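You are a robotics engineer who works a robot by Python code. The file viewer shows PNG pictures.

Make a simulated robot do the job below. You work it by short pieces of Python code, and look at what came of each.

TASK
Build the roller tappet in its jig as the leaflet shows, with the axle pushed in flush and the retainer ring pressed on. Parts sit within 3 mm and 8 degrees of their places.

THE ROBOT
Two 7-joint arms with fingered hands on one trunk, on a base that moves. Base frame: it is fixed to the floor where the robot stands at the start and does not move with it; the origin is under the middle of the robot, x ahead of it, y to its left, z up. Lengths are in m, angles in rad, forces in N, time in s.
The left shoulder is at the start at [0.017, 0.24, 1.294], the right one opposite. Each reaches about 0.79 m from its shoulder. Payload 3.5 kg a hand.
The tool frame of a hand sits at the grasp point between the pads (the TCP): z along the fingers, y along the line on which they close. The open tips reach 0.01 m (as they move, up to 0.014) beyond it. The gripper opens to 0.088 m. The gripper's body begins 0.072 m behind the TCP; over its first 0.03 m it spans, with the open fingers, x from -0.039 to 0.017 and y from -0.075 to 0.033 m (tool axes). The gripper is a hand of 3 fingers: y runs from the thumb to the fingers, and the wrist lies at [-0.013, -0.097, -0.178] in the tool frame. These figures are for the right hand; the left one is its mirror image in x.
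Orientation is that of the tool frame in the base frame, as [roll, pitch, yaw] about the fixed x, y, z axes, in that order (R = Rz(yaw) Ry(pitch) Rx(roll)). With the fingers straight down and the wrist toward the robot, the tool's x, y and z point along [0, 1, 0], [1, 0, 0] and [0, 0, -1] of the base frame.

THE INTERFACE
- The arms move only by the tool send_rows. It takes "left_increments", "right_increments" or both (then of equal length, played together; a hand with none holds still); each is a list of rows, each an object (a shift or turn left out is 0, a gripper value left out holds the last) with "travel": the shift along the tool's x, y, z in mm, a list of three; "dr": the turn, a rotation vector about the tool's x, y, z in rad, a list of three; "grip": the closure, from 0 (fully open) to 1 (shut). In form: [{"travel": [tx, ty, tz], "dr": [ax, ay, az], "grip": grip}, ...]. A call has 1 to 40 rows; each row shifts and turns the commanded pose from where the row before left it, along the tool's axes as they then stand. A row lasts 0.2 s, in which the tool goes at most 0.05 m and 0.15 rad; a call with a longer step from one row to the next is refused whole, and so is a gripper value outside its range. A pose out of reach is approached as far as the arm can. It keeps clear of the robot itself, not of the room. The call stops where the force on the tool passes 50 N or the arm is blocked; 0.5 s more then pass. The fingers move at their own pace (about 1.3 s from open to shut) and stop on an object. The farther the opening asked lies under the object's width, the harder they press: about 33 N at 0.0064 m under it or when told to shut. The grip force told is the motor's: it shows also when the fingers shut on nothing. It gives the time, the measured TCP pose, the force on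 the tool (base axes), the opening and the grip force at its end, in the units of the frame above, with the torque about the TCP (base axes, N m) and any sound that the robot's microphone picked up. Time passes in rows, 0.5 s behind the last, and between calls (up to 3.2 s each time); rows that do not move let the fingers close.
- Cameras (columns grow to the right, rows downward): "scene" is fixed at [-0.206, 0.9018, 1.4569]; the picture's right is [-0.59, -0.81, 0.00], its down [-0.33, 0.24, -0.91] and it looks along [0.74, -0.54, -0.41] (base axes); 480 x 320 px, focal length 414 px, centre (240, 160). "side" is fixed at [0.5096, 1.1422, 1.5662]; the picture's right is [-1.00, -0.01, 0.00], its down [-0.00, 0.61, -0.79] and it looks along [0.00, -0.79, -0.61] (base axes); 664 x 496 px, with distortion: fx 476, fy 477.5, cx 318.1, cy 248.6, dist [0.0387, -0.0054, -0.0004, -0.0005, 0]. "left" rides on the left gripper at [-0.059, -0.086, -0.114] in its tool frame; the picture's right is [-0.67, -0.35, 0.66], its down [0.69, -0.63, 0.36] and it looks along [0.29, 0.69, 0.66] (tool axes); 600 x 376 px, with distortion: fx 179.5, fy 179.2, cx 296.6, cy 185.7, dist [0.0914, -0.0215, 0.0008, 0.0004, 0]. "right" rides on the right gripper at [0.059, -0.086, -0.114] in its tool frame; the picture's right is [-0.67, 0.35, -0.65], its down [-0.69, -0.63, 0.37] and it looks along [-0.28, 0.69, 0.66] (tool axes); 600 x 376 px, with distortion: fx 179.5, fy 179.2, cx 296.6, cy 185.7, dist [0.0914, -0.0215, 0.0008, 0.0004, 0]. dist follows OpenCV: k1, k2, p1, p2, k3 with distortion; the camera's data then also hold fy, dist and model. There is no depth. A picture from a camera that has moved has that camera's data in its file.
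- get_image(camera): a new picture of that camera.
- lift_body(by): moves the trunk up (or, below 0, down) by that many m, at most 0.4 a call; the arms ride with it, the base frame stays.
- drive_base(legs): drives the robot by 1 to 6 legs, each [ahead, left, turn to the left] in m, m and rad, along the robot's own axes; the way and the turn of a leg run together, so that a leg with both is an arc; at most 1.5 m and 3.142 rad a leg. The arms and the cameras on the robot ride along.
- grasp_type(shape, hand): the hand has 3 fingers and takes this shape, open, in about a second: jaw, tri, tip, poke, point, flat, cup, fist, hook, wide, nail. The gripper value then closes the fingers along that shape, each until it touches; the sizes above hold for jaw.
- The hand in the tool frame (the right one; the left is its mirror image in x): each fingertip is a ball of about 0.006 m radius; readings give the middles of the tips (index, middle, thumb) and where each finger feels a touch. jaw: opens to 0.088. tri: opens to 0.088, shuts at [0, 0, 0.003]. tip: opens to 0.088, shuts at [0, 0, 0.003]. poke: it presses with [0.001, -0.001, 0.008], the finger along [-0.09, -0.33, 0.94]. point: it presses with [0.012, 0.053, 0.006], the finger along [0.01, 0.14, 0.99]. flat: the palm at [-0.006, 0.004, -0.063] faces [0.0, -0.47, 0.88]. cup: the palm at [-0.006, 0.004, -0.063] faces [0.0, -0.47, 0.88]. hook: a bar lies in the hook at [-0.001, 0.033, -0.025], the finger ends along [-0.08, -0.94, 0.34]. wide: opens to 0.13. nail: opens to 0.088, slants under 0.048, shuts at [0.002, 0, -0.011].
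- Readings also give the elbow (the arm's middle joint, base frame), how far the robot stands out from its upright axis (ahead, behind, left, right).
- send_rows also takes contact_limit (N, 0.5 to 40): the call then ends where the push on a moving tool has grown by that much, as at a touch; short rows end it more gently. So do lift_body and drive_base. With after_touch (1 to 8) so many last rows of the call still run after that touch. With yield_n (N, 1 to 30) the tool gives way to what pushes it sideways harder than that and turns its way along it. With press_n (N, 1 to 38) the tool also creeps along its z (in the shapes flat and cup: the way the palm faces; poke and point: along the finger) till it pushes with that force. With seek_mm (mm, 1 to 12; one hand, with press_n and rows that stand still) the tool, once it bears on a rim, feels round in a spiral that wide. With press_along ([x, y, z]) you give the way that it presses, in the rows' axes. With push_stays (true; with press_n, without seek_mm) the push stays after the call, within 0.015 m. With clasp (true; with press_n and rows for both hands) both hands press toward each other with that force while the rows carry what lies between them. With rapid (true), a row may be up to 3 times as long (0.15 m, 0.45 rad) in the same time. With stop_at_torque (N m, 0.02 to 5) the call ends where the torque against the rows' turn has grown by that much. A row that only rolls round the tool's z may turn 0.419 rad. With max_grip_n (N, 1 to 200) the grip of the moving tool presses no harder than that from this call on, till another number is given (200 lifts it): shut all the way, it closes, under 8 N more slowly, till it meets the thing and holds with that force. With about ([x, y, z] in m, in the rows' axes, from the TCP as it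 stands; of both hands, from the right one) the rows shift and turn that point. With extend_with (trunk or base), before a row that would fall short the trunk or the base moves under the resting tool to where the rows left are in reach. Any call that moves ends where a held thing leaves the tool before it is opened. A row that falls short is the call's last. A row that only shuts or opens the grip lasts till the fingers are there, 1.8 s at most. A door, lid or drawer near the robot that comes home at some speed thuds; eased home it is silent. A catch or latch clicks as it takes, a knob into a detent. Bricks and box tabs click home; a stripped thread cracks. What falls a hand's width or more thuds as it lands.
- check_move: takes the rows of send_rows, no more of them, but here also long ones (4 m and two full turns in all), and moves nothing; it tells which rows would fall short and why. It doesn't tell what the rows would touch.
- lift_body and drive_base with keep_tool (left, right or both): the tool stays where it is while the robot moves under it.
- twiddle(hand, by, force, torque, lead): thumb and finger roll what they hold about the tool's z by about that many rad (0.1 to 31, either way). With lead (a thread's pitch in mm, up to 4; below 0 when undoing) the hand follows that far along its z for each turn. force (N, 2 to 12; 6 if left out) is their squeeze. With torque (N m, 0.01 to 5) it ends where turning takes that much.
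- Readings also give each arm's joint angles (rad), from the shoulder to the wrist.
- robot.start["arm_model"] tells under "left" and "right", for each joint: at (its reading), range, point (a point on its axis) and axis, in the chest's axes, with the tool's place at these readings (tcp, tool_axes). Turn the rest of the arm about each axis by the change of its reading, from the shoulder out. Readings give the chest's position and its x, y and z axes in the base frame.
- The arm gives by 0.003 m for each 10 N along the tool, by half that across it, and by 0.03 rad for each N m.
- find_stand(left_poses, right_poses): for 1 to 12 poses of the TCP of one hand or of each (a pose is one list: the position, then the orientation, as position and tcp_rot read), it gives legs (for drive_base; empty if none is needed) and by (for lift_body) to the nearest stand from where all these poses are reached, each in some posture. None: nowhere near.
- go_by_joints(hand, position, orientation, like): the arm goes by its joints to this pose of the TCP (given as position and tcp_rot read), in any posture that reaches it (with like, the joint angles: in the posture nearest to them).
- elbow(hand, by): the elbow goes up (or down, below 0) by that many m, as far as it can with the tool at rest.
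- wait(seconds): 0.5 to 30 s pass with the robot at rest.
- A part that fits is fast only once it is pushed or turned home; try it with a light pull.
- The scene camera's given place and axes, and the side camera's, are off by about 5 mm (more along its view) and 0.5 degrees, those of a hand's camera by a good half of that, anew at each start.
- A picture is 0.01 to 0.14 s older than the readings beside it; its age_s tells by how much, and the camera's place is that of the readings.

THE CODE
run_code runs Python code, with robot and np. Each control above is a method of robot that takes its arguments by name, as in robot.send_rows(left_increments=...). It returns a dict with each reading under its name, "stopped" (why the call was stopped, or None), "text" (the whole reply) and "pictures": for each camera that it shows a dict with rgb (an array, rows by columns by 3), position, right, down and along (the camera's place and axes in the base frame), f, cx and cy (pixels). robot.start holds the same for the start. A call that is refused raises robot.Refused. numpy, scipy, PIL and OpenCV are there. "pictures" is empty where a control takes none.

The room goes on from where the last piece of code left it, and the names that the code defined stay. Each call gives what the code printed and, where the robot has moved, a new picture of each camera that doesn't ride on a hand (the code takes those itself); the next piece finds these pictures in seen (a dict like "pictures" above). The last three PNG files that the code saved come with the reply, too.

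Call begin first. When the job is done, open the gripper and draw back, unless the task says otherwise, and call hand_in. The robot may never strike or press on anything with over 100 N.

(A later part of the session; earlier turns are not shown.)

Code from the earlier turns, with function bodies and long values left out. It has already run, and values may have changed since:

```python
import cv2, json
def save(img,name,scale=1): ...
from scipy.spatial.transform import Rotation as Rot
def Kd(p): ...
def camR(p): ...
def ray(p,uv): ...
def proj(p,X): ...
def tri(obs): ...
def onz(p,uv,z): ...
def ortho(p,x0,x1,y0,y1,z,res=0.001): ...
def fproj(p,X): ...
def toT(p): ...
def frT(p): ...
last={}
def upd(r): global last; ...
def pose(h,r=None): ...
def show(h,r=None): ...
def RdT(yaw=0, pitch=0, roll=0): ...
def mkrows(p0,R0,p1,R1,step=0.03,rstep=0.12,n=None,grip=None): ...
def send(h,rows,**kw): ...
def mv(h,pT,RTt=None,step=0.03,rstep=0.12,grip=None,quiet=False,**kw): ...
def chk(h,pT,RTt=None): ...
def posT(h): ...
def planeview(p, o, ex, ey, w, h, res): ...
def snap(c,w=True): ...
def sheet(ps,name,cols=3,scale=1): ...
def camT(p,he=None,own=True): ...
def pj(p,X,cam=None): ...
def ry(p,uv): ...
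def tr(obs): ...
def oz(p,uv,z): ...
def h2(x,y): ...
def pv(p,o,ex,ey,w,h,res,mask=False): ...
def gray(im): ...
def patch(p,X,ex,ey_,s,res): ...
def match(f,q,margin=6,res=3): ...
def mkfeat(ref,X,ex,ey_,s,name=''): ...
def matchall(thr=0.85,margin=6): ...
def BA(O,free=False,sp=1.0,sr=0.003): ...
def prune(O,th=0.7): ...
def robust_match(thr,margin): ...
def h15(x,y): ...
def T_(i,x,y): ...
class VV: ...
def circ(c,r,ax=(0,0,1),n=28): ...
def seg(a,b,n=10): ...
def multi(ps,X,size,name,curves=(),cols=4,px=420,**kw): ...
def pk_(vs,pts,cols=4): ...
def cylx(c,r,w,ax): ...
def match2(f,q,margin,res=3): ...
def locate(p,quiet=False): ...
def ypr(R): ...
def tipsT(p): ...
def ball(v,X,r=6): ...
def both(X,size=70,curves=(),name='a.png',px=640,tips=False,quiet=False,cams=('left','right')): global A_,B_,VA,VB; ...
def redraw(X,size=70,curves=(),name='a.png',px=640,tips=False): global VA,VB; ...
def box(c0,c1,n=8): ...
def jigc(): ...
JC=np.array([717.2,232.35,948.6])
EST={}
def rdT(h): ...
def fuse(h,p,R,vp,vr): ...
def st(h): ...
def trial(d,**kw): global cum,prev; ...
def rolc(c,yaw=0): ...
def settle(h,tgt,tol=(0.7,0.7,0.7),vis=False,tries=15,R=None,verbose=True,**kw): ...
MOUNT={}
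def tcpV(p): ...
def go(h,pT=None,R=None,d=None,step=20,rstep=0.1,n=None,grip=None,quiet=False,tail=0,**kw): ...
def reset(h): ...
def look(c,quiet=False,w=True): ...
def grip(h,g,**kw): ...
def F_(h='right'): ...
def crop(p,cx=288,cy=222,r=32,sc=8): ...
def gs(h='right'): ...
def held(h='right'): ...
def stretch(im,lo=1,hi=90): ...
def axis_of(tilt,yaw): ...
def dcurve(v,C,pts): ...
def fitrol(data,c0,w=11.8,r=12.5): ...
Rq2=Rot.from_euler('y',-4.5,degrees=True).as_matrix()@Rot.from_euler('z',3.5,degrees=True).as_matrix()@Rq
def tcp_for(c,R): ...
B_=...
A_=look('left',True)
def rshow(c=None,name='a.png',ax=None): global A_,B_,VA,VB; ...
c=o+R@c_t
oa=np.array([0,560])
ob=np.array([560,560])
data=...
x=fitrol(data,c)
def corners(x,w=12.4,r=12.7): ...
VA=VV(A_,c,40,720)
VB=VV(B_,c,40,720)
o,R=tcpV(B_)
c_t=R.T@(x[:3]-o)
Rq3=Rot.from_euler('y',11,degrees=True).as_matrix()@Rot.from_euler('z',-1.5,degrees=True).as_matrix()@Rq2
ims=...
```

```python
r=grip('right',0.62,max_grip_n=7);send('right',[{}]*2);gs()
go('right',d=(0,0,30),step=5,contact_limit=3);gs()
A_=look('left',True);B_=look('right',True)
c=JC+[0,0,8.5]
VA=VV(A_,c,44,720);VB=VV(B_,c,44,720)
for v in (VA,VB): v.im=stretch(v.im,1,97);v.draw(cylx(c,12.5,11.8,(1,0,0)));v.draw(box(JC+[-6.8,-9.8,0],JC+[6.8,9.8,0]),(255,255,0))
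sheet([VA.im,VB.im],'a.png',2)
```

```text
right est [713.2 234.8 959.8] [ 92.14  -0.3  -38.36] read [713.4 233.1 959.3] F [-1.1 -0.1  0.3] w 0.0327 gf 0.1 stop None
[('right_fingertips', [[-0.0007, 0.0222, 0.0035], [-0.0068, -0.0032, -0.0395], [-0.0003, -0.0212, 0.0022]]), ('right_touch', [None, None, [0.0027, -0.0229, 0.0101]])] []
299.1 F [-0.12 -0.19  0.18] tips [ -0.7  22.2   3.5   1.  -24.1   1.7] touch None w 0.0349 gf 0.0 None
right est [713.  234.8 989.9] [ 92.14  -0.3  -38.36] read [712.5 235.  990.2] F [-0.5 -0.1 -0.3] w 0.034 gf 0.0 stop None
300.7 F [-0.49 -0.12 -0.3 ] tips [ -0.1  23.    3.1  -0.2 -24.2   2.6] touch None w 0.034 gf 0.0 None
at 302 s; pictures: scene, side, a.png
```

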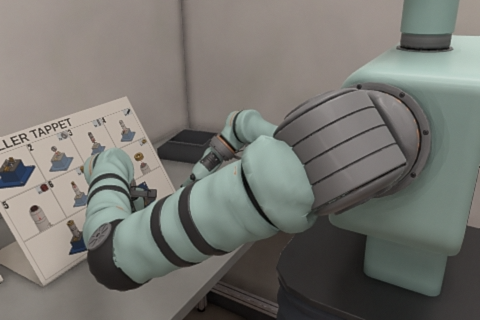

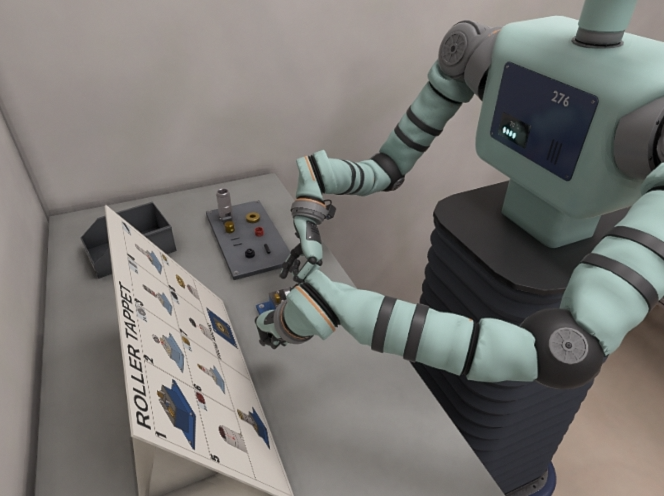

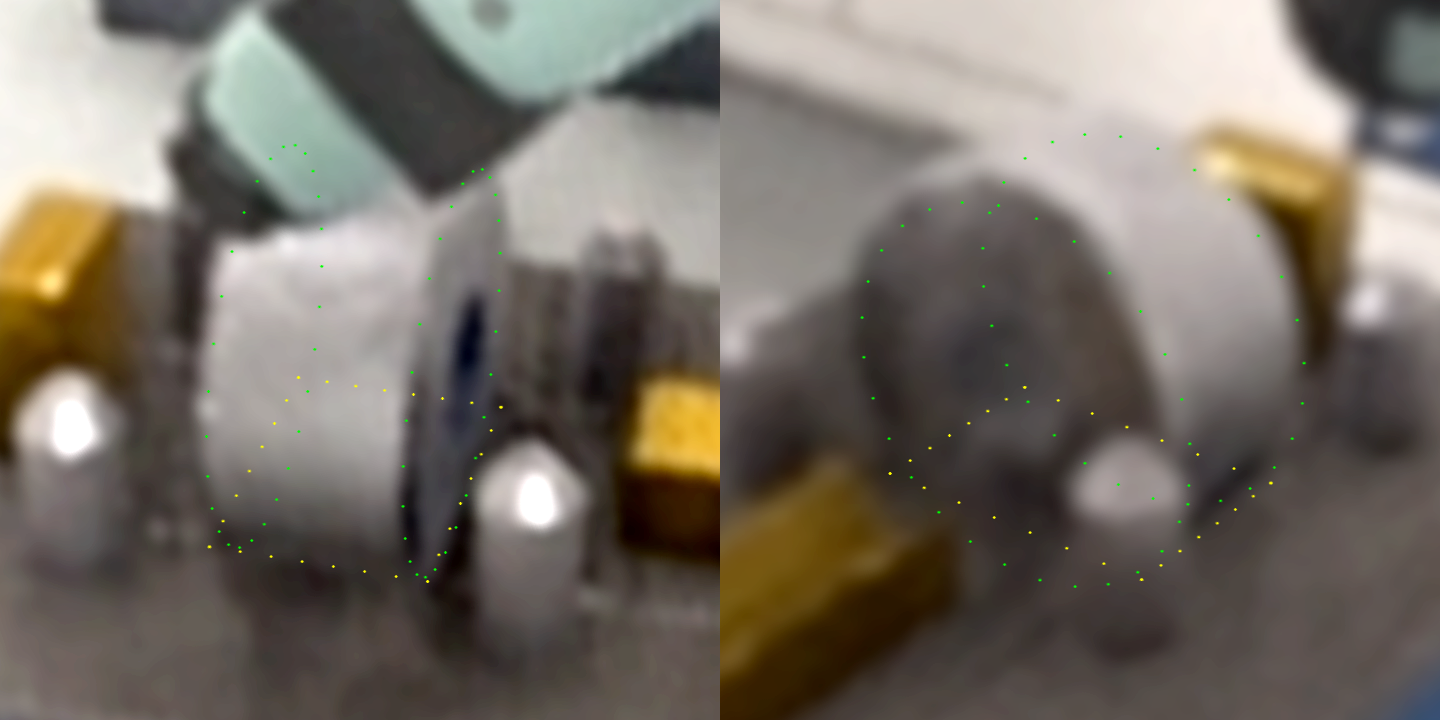

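```python
go('right',[690,200,1040],RdT(60,0,-20))
go('right',[720,0,1070],RdT(0),step=30,rstep=0.12)
LOBS=([775,345,945],RdT(-60))
reset('left')
go('left',[760,340,1030],RdT(-30))
chk('left',[765,295,1000],RdT(0,-55))
go('left',[765,310,1030],RdT(0,-55))
go('left',[765,293,995],RdT(0,-55),step=8,contact_limit=4)
print(np.round(toT(last['left_elbow']),3),last['left_joint angles'])
AF=look('left');print(camT(AF)[0]);save(AF['rgb'],'l.png',2)
v=VV(AF,JC+[-15,0,7],50,900);v.im=stretch(v.im,1,98);save(v.im,'b.png');v.draw(cylx(JC+[0,0,9.5],12.7,12,(1,0,0))+[circ(JC+[-6,0,9.5],4.6,(1,0,0),16)]);save(v.im,'a.png')
```

```text
right est [ 690.1  199.8 1040. ] [ 60.    -0.01 -20.01] read [ 690.8  198.7 1040.1] F [0.6 0.5 0.1] w 0.034 gf 0.0 stop None
right est [ 719.9   -0.6 1069.8] [-0.02 -0.01 -0.  ] read [ 719.7   -2.  1069.4] F [-0.2 -0.4  1. ] w 0.034 gf 0.0 stop None
left est [ 759.8  339.9 1029.9] [-29.9   -0.19  -0.09] read [ 759.5  339.7 1029.8] F [-0.2 -0.9  1. ] w 0.0804 gf 0.1 stop None
every row is in reach
left fingertips at the last pose, as now bent (base frame): [[0.552, 0.551, 1.023], [0.546, 0.562, 1.022], [0.591, 0.554, 1.021]]
left est [ 764.8  310.3 1029.8] [ -0.07 -55.04  -0.  ] read [ 764.5  310.8 1029.5] F [-0.6  0.1 -0.4] w 0.0804 gf 0.1 stop None
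left est [764.9 293.  994.9] [ -0.05 -55.03  -0.  ] read [764.5 293.2 994.5] F [-0.   0.7 -0.3] w 0.0804 gf 0.0 stop None
[0.426 0.555 1.039] [0.559, 0.15, -1.038, 1.454, -0.705, -1.332, 1.963]
locate left 51 shift [-0.73  0.7   0.12] rot [-0.8  2.8  0.8] sd [0.06 0.08 0.07] med px 0.03
  tcpV [763.35 292.97 995.97] ypr [ -0.29 -54.99   0.13]
[616.0397 229.8941 987.9479]
at 313 s; pictures: scene, side, l.png, b.png, a.png
```

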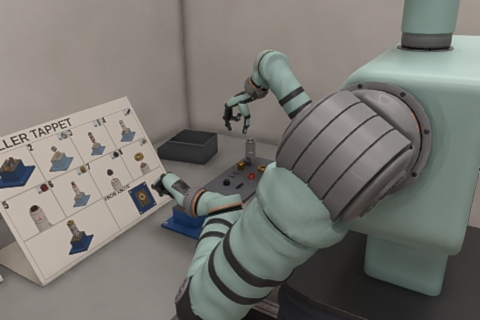

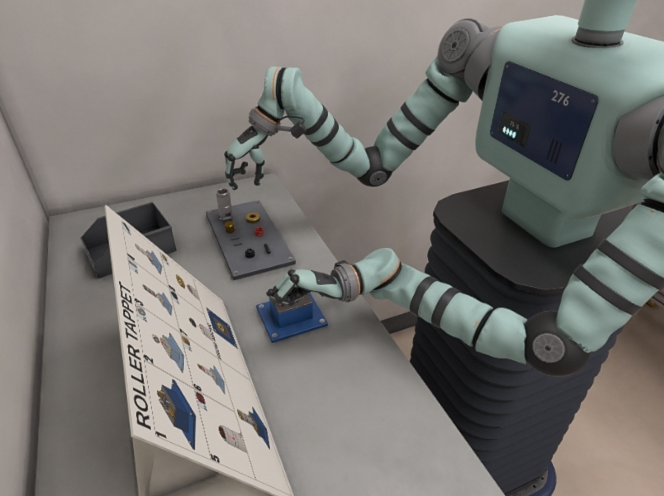

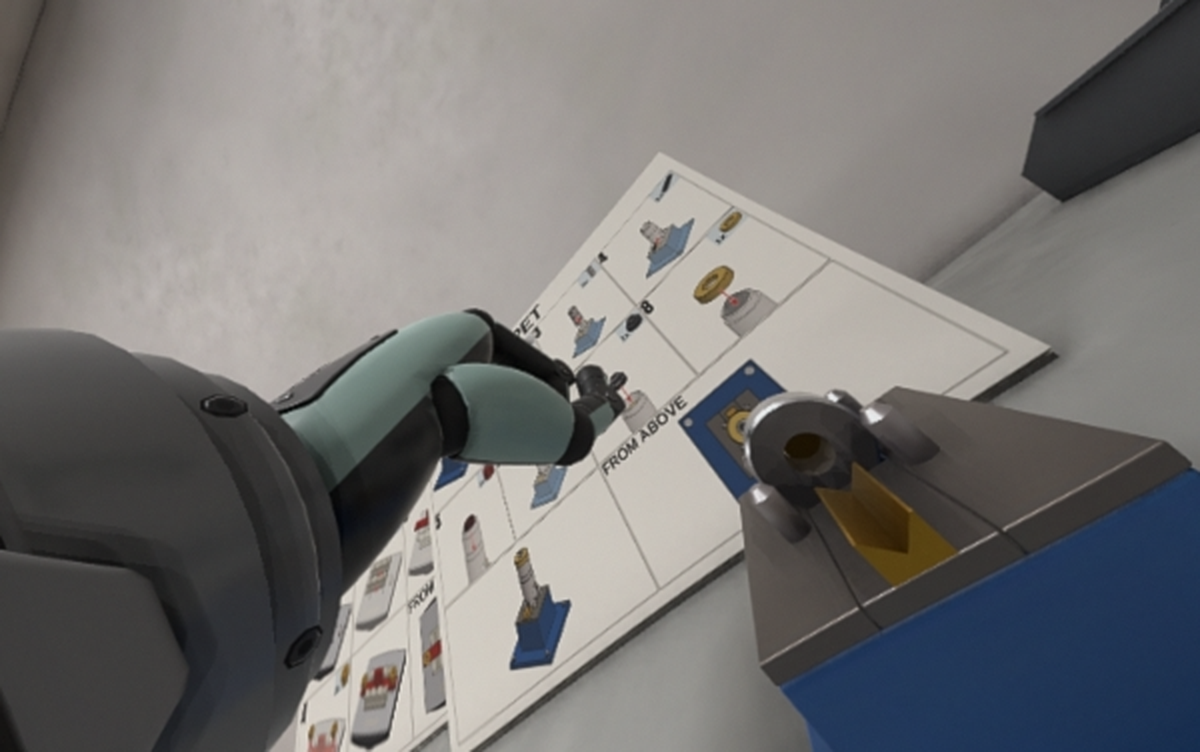

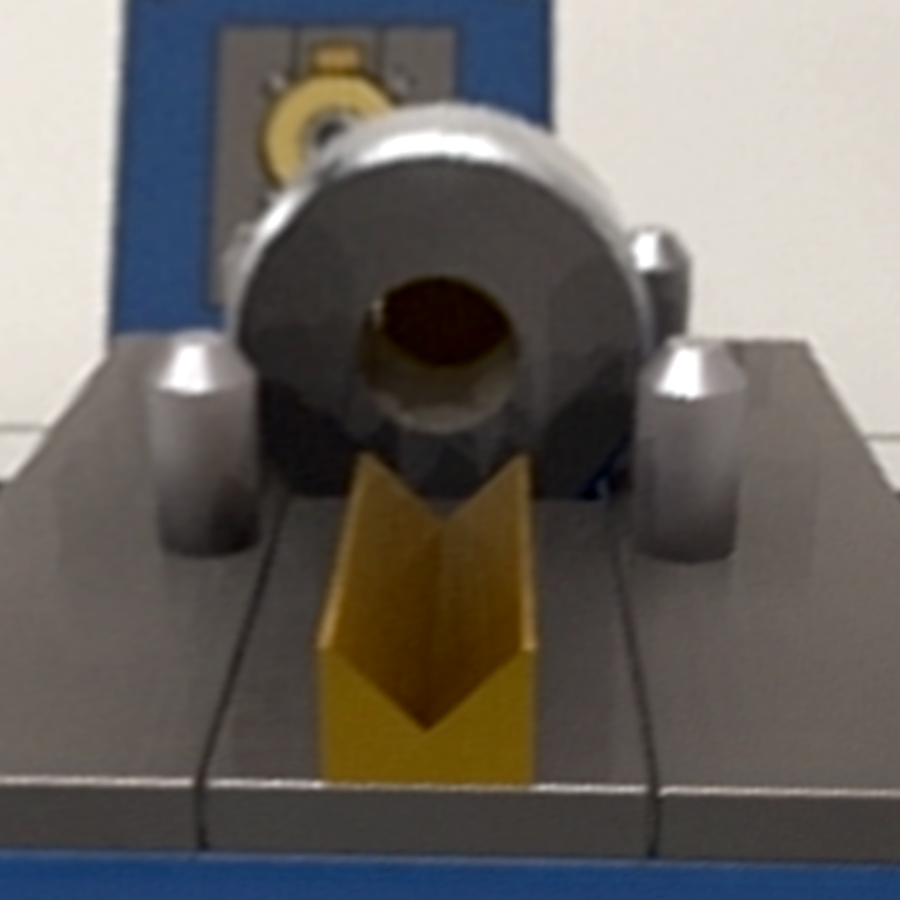

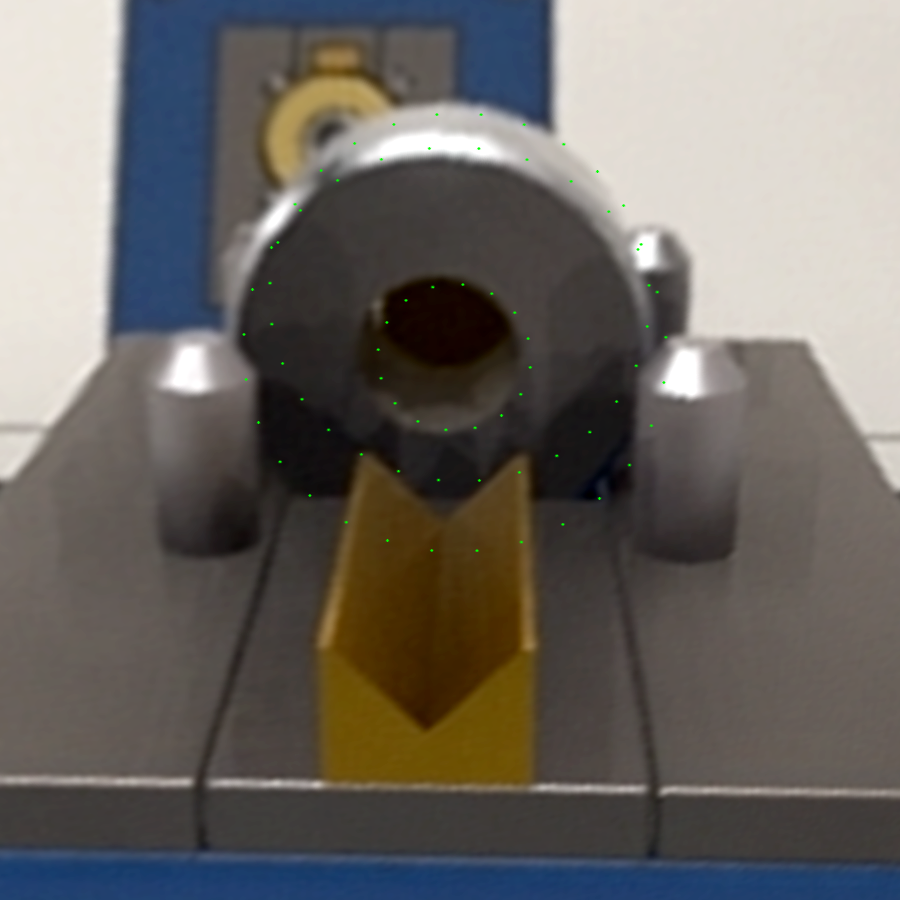

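```python
def grid(im,res,step=5,col=(0,255,0)):
    im=im.copy()
    for y in range(0,im.shape[0],int(res*step)):
        for x in range(0,im.shape[1],int(res*step)): cv2.drawMarker(im,(x,y),col,cv2.MARKER_CROSS,7,1)
    return im
def front(p,du,res=20,w=40,top=25,h=30): return grid(stretch(pv(p,JC+[du,w/2,top],(0,-1,0),(0,0,-1),w,h,res),1,90),res)
sheet([front(AF,-40.2),front(AF,-6.2)],'a.png',2)
# body views from the right camera
BV=[]
for pT,o in [([745,-190,1030],(0,0,0)),([700,-185,1015],(0,-35,0))]:
    go('right',pT,RdT(*o),quiet=True);BV.append(snap('right'))
go('right',[720,-100,1060],RdT(0),quiet=True)
go('right',[780,-100,1035],RdT(-55),quiet=True);BV.append(snap('right'))
print(np.round(toT(last['right_elbow']),3),last['right_joint angles'])
go('right',[740,-120,1060],RdT(0))
vb=multi(BV,[746.5,-127.6,925],60,'b.png',cols=3,px=560)
```

```text
[0.463 0.012 1.077] [0.634, 0.255, 0.298, 1.527, 0.346, -2.066, 1.347]
right est [ 740.1 -120.1 1060. ] [-0.02 -0.04 -0.08] read [ 740.7 -120.7 1060.1] F [ 0.4  0.3 -0.2] w 0.0341 gf 0.0 stop None
at 326 s; pictures: scene, side, a.png, b.png
```

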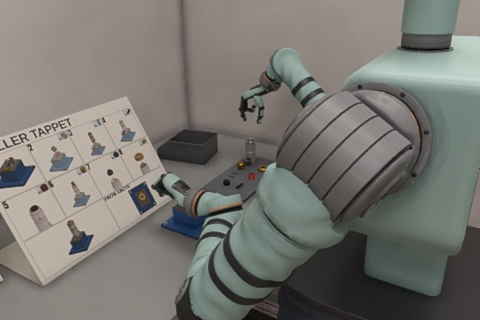

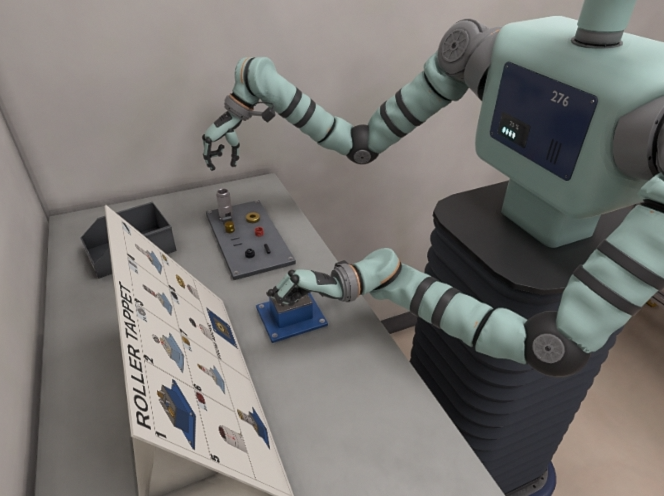

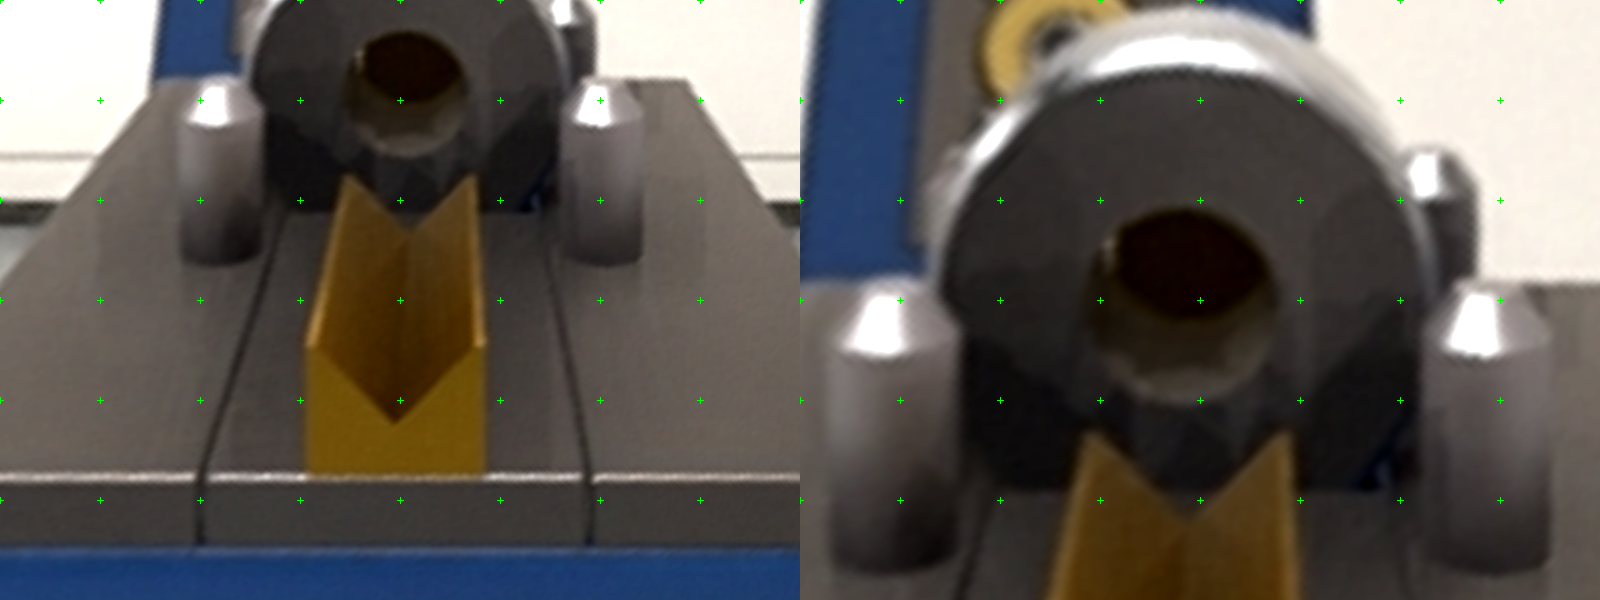

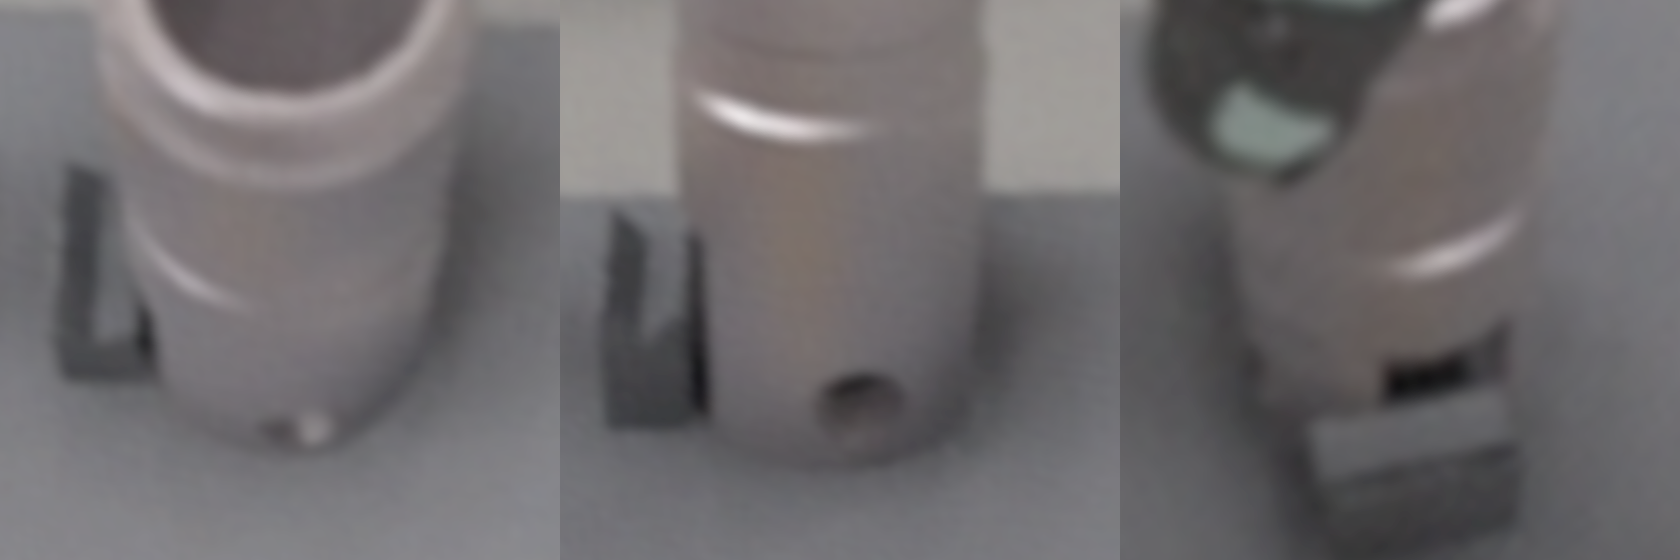

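```python
def cylhit(p,uv,c,r):
    o,v=ry(p,uv);d=o[:2]-np.array(c[:2]);a=v[:2]@v[:2];b=2*d@v[:2];cc=d@d-r*r
    t=(-b-np.sqrt(b*b-4*a*cc))/(2*a);X=o+t*v;return X,np.degrees(np.arctan2(X[1]-c[1],X[0]-c[0]))
BC=np.array([746.5,-127.6])
def silh(v,xl,xr,y,z):
    a=oz(*v.uv(xl,y),z);b=oz(*v.uv(xr,y),z);return (a+b)/2,np.linalg.norm(a-b)
print(silh(vb[1],705-560,972-560,370,918),silh(vb[0],155,425,330,920))
print(cylhit(*vb[1].uv(861-560,406),BC,15.5),cylhit(*vb[0].uv(300,430),BC,15.5))
print(cylhit(*vb[2].uv(1386-1120,370),BC,15.5),cylhit(*vb[2].uv(1510-1120,325),BC,15.5))
for sh in('tri','jaw'):
    upd(robot.grasp_type(shape=sh,hand='right'))
    for g in(0.5,0.67):
        send('right',[{'grip':g}],max_grip_n=15);send('right',[{}]*2);print(sh,g,np.array(last['right_fingertips']).ravel()*1000,last['right_grip_width'])
```

```text
(array([ 739.7222, -127.3427,  918.    ]), np.float64(28.425646938398835)) (array([ 742.6967, -128.8692,  920.    ]), np.float64(29.30486960657654))
(array([ 731.1128, -129.4665,  919.9662]), np.float64(-173.08376720800416)) (array([ 731.2372, -130.3015,  920.1504]), np.float64(-169.96257382346167))
(array([ 751.5044, -112.9301,  932.5121]), np.float64(71.16369803547379)) (array([ 738.082 , -114.5851,  933.3519]), np.float64(122.89470945724149))
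tri 0.5 [  7.3  27.7   3.7  -7.5  27.6   2.6  -0.5 -28.9   2.4] 0.0434
tri 0.67 [  6.9  20.7   4.2  -8.3  19.8   2.7   0.1 -20.7   2.4] 0.0285
jaw 0.5 [  5.1  27.8   3.2  -9.4  27.5   3.   -0.2 -29.2   2.2] 0.0436
jaw 0.67 [  4.8  21.    2.3  -9.1  20.    2.8  -0.2 -21.1   1.7] 0.03
at 336 s; pictures: scene, side
```

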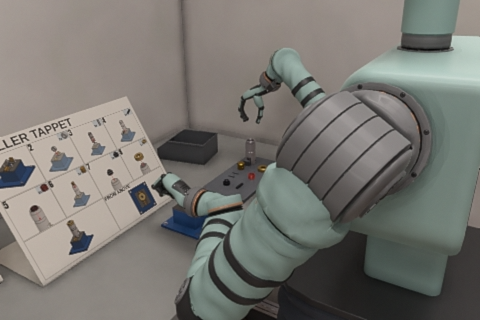

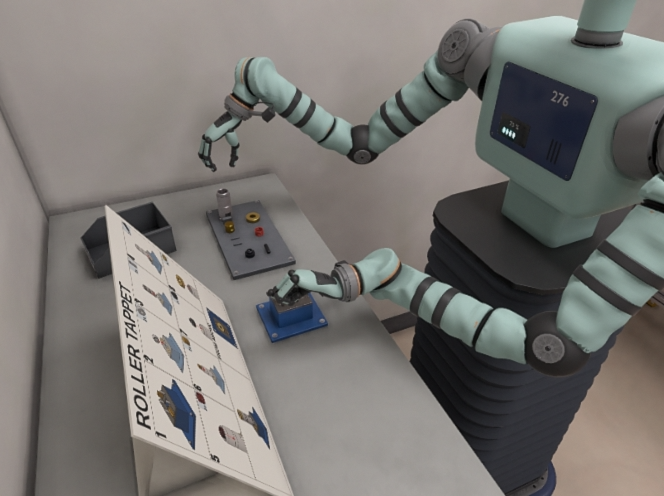

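```python
upd(robot.grasp_type(shape='tri',hand='right'))
Rb=RdT(7.5)
BT=np.array([746.5,-127.6,970])-Rb@np.array([-0.4,0.7,0])
go('right',BT+[0,0,45],Rb,grip=0.45);send('right',[{}]*2)
b=snap('right')
def bodyc(base,ax=(0,0,1.),yaw=0):
    ax=np.array(ax,float);ax/=np.linalg.norm(ax);base=np.array(base,float)
    e=np.array([np.cos(np.radians(yaw)),np.sin(np.radians(yaw)),0]);e=e-ax*(e@ax);e/=np.linalg.norm(e);f=np.cross(ax,e)
    cs=[circ(base,15.5,ax,36),circ(base+69*ax,15.5,ax,36),circ(base+77*ax,11.3,ax,28),circ(base+9*ax-15*e,4.3,e,14)]
    for s in(-1,1): cs.append(seg(base+s*6.75*e+13.95*f,base+s*6.75*e+13.95*f+23*ax,8))
    return cs
go('right',BT,Rb,step=5,contact_limit=3)
settle('right',BT,R=Rb,tol=(0.8,0.8,1.5))
b2=snap('right')
sheet([VV(p,[746.5,-127.6,955],100,700).draw(bodyc([746.5,-127.6,911],yaw=7.5)).draw([circ(t,6,t-camT(p)[0],20) for t in tipsT(p)],(255,255,0)).im for p in(b,b2)],'a.png',2)
print(tipsT(b2))
```

```text
right est [ 745.8 -127.3 1015.2] [7.47 0.02 0.01] read [ 746.  -127.1 1016.3] F [0.4 0.1 0. ] w 0.0459 gf 0.1 stop None
right est [ 745.7 -127.4  970.1] [7.48 0.02 0.01] read [ 745.5 -127.9  970.5] F [-0.1  0.5 -0.1] w 0.0482 gf 0.1 stop None
settle 0 err [-0.25 -0.56  0.5 ] F [-0.1  0.5 -0.1]
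[[ 774.8637 -116.5246  967.974 ]
 [ 777.27   -131.1378  968.8476]
 [ 716.597  -132.1782  967.9256]]
at 342 s; pictures: scene, side, a.png
```

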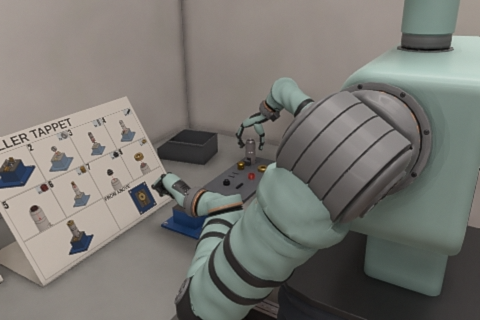

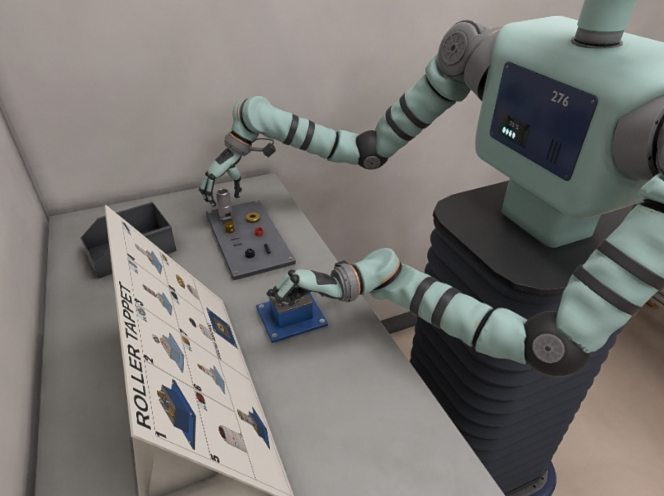

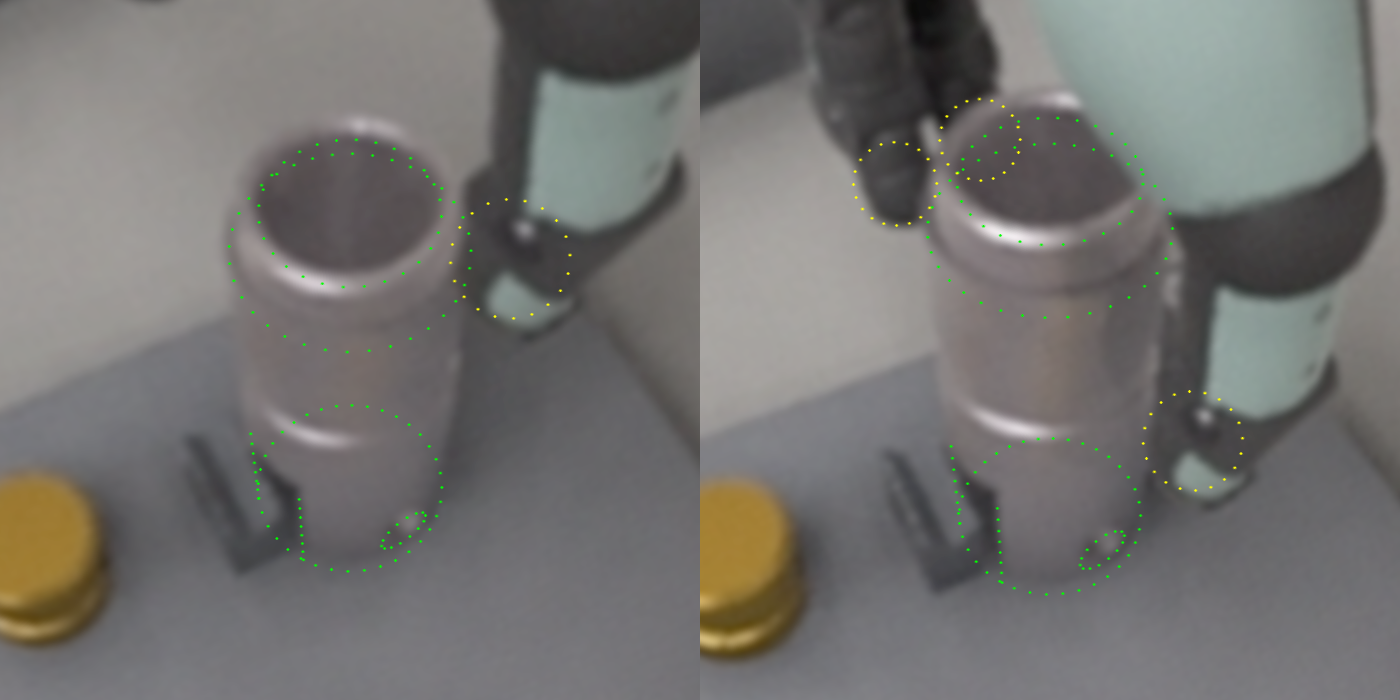

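```python
send('right',[{'grip':0.6}],max_grip_n=15);send('right',[{}]*2);gs()
r=grip('right',1.0,max_grip_n=15);send('right',[{}]*4);gs();S0=snap('right')
go('right',d=(0,0,5),step=2,tail=4);gs();SS=[S0,snap('right')]
for i in range(2):
    upd(robot.wait(seconds=3));gs();SS.append(snap('right',False))
sheet([crop(p,285,222,48,5) for p in SS],'a.png',4)
```

```text
343.5 F [ 0.02  0.05 -0.17] tips [  6.6  23.1   2.8  -1.  -23.3   2.7] touch None w 0.0352 gf 0.1 None
right est [ 745.7 -127.4  970.1] [7.48 0.02 0.01] read [ 745.7 -127.6  970.6] F [ 1.2 -0.2 -0.5] w 0.026 gf 11.6 stop None
[('right_fingertips', [[0.0066, 0.0195, 0.004], [-0.0075, 0.0185, 0.0032], [0.0002, -0.0191, 0.0016]]), ('right_touch', [[0.0059, 0.0146, 0.003], [-0.0055, 0.0157, 0.0032], [-0.0001, -0.0152, 0.0017]])] []
346.4 F [ 0.24  0.16 -0.01] tips [  6.6  19.5   4.    0.2 -19.1   1.6] touch [[0.0061, 0.0137, 0.0032], [-0.006, 0.0156, 0.0034], [0.0, -0.0151, 0.0016]] w 0.0257 gf 14.8 None
right est [ 745.7 -127.4  975.2] [7.44 0.03 0.02] read [ 745.6 -127.   976.1] F [-0.7 -0.  -3. ] w 0.0249 gf 14.6 stop None
348.3 F [-0.28 -0.1  -2.72] tips [  6.6  19.5   4.    0.2 -19.1   1.6] touch [[0.0054, 0.0149, 0.0024], [-0.0058, 0.015, 0.0031], [-0.0001, -0.0151, 0.0024]] w 0.0249 gf 14.6 None
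351.8 F [-0.08 -0.08 -2.62] tips [  7.3  17.7   2.1   0.3 -18.7   3.4] touch [[0.0061, 0.0155, 0.0032], [-0.0063, 0.0148, 0.0027], [0.0002, -0.0147, 0.0029]] w 0.0246 gf 15.0 None
354.8 F [ 0.01 -0.05 -2.58] tips [  7.3  17.7   2.1   0.3 -18.7   3.4] touch [[0.0057, 0.0147, 0.0027], [-0.0061, 0.0151, 0.0024], [0.0002, -0.0143, 0.002]] w 0.0246 gf 15.2 None
at 355 s; pictures: scene, side, a.png
```

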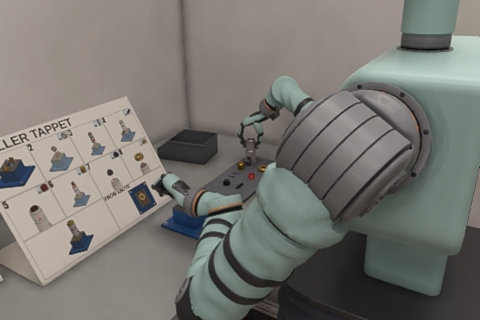

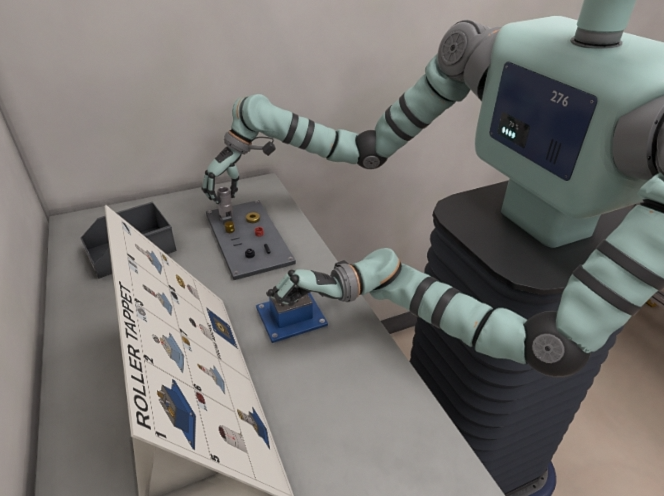

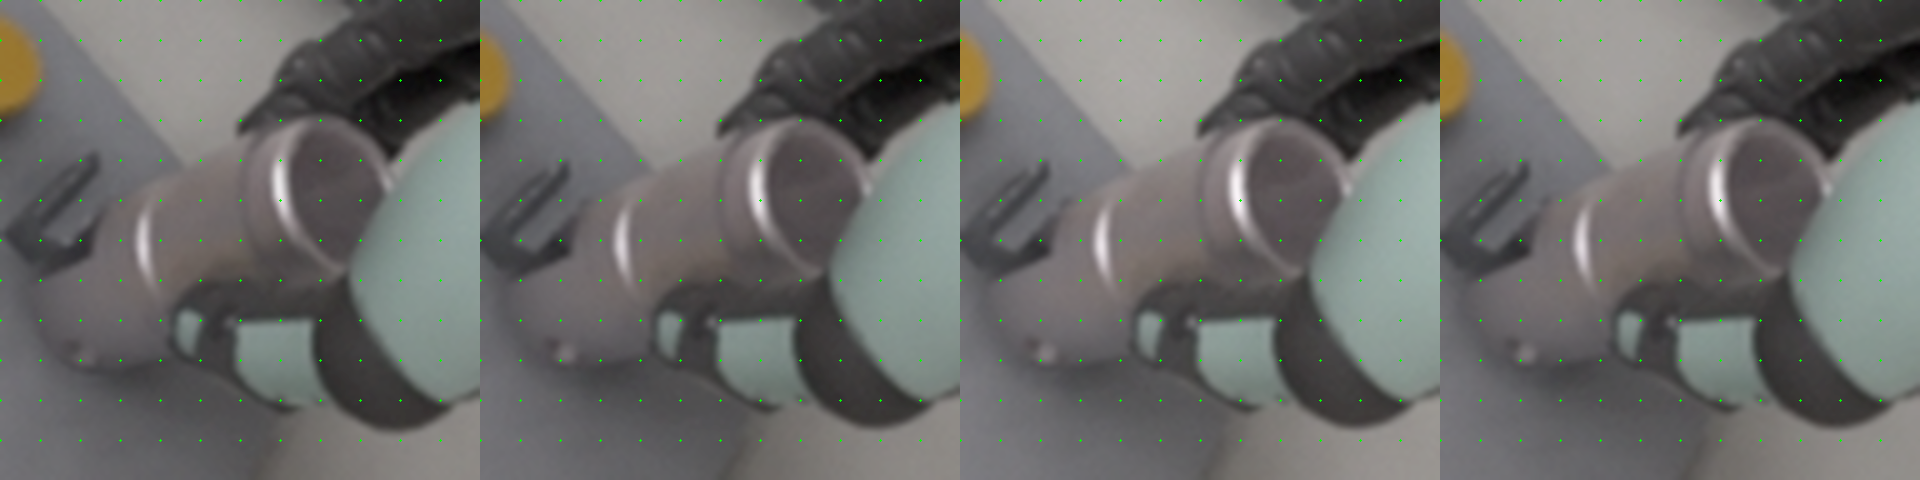

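```python
def cam2tcp(h,camp,R): return np.array(camp,float)-R@MOUNT[h][0]
for yaw,pit,cp in [(-85,-40,(717,365,985)),(-70,-35,(710,365,990)),(-60,-30,(700,360,1000)),(-50,-30,(690,350,1000))]:
    R=RdT(yaw,pit);t=cam2tcp('left',cp,R);print(yaw,pit,t.round(0),'wrist',(t+R@np.array([13,-97,-178])).round(0))
    p={'cam':'left',**{k:A_[k] for k in('f','fy','cx','cy','dist')}};print(pj(p,[JC,JC+[0,0,30],JC+[0,0,80],JC+[-40,0,8]],(np.array(cp,float),R@MOUNT['left'][1])).round(0).ravel())
    chk('left',t,R)
```

```text
-85 -40 [787. 232. 953.] wrist [ 784.  421. 1027.]
[376. 163. 345. 133. 291.  78. 425. 105.]
every row is in reach
left fingertips at the last pose, as now bent (base frame): [[0.613, 0.55, 0.988], [0.625, 0.557, 0.987], [0.62, 0.512, 0.976]]
-70 -35 [811. 258. 946.] wrist [ 762.  433. 1036.]
[406. 124. 373.  89. 313.  20. 482.  46.]
every row is in reach
left fingertips at the last pose, as now bent (base frame): [[0.621, 0.574, 0.984], [0.63, 0.584, 0.983], [0.636, 0.541, 0.969]]
-60 -30 [816. 276. 944.] wrist [ 741.  432. 1050.]
[425. 109. 392.  69. 328. -16. 525.  21.]
every row is in reach
left fingertips at the last pose, as now bent (base frame): [[0.618, 0.586, 0.984], [0.625, 0.597, 0.984], [0.637, 0.557, 0.967]]
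-50 -30 [819. 287. 944.] wrist [ 718.  428. 1050.]
[451.  98. 415.  51. 342. -50. 583.  -4.]
every row is in reach
left fingertips at the last pose, as now bent (base frame): [[0.614, 0.593, 0.985], [0.619, 0.605, 0.984], [0.639, 0.568, 0.967]]
at 355 s; pictures: scene, side
```

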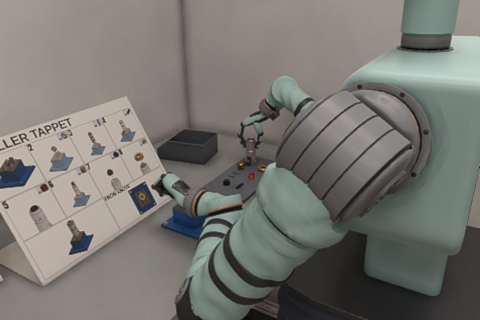

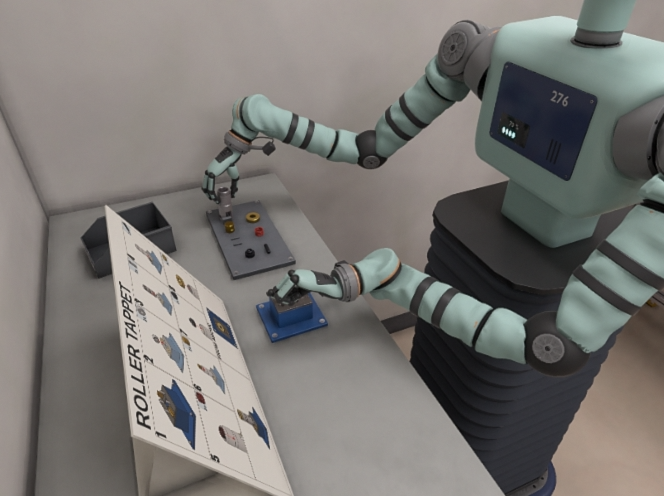

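```python
LS_R=RdT(-80,-38);LS_P=cam2tcp('left',(717,368,987),LS_R);print(LS_P)
go('left',[750,330,1040],RdT(-10,-45),step=15)
go('left',[760,340,1030],LS_R,step=15)
go('left',LS_P+[0,70,20],LS_R,step=10,contact_limit=4)
go('left',LS_P,LS_R,step=8,contact_limit=4)
print(np.round(toT(last['left_elbow']),3),last['left_joint angles'])
A_=look('left');print(camT(A_)[0]);save(A_['rgb'],'l.png',2)
def jigc():
    c=box(JC+[-6.8,-9.8,0],JC+[6.8,9.8,0])
    for a in(-1,1):
        for b in(-1,1):
            c+=[circ(JC+[13.5*a,13.5*b,0],3,n=14),circ(JC+[13.5*a,13.5*b,11.5],1.5,n=8)]
    c+=box(JC+[17.3,-6,0],JC+[23,6,13],5)
    c+=[seg(JC+[-40,s*4.5,6.6],JC+[-17.3,s*4.5,6.6]) for s in(-1,1)]
    c+=box(JC+[-40.2,-27.5,0],JC+[27.3,27.5,0],16)
    return c
v=VV(A_,JC+[-6,0,10],80,1000);v.draw(jigc());save(v.im,'a.png');gs()
```

```text
[798.6439 242.4385 950.2713]
left est [ 750.  330. 1040.] [-10.   -44.99  -0.  ] read [ 750.1  329.9 1039.8] F [-0.1 -0.6  0.1] w 0.0804 gf 0.1 stop None
left est [ 760.1  340.1 1030. ] [-79.96 -38.05   0.01] read [ 760.5  340.6 1029.8] F [ 0.4 -0.7 -0.2] w 0.0804 gf 0.0 stop None
left est [798.7 312.6 970.1] [-79.96 -38.02  -0.02] read [798.8 313.7 968.9] F [-0.9 -0.8  0.9] w 0.0804 gf 0.0 stop None
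left est [798.7 242.3 950.1] [-79.98 -38.02  -0.02] read [798.7 241.4 948.9] F [-0.1 -0.3 -0.4] w 0.0804 gf 0.0 stop None
[0.537 0.518 1.162] [1.117, 0.152, -1.306, 0.412, -0.459, 1.03, 0.918]
locate left 3 shift [0.03 0.74 0.1 ] rot [-0.3  0.7  0.3] sd [0.28 0.23 0.19] med px 0.017
  tcpV [798.71 242.74 950.11] ypr [-79.77 -38.15  -0.04]
[710.8372 372.3307 985.1761]
366.9 F [-0.23  0.31 -2.69] tips [  7.3  17.7   2.1   0.5 -19.4   2.5] touch [[0.006, 0.015, 0.0026], [-0.0052, 0.0157, 0.0034], [0.0004, -0.0143, 0.0028]] w 0.0244 gf 15.3 None
at 367 s; pictures: scene, side, l.png, a.png
```

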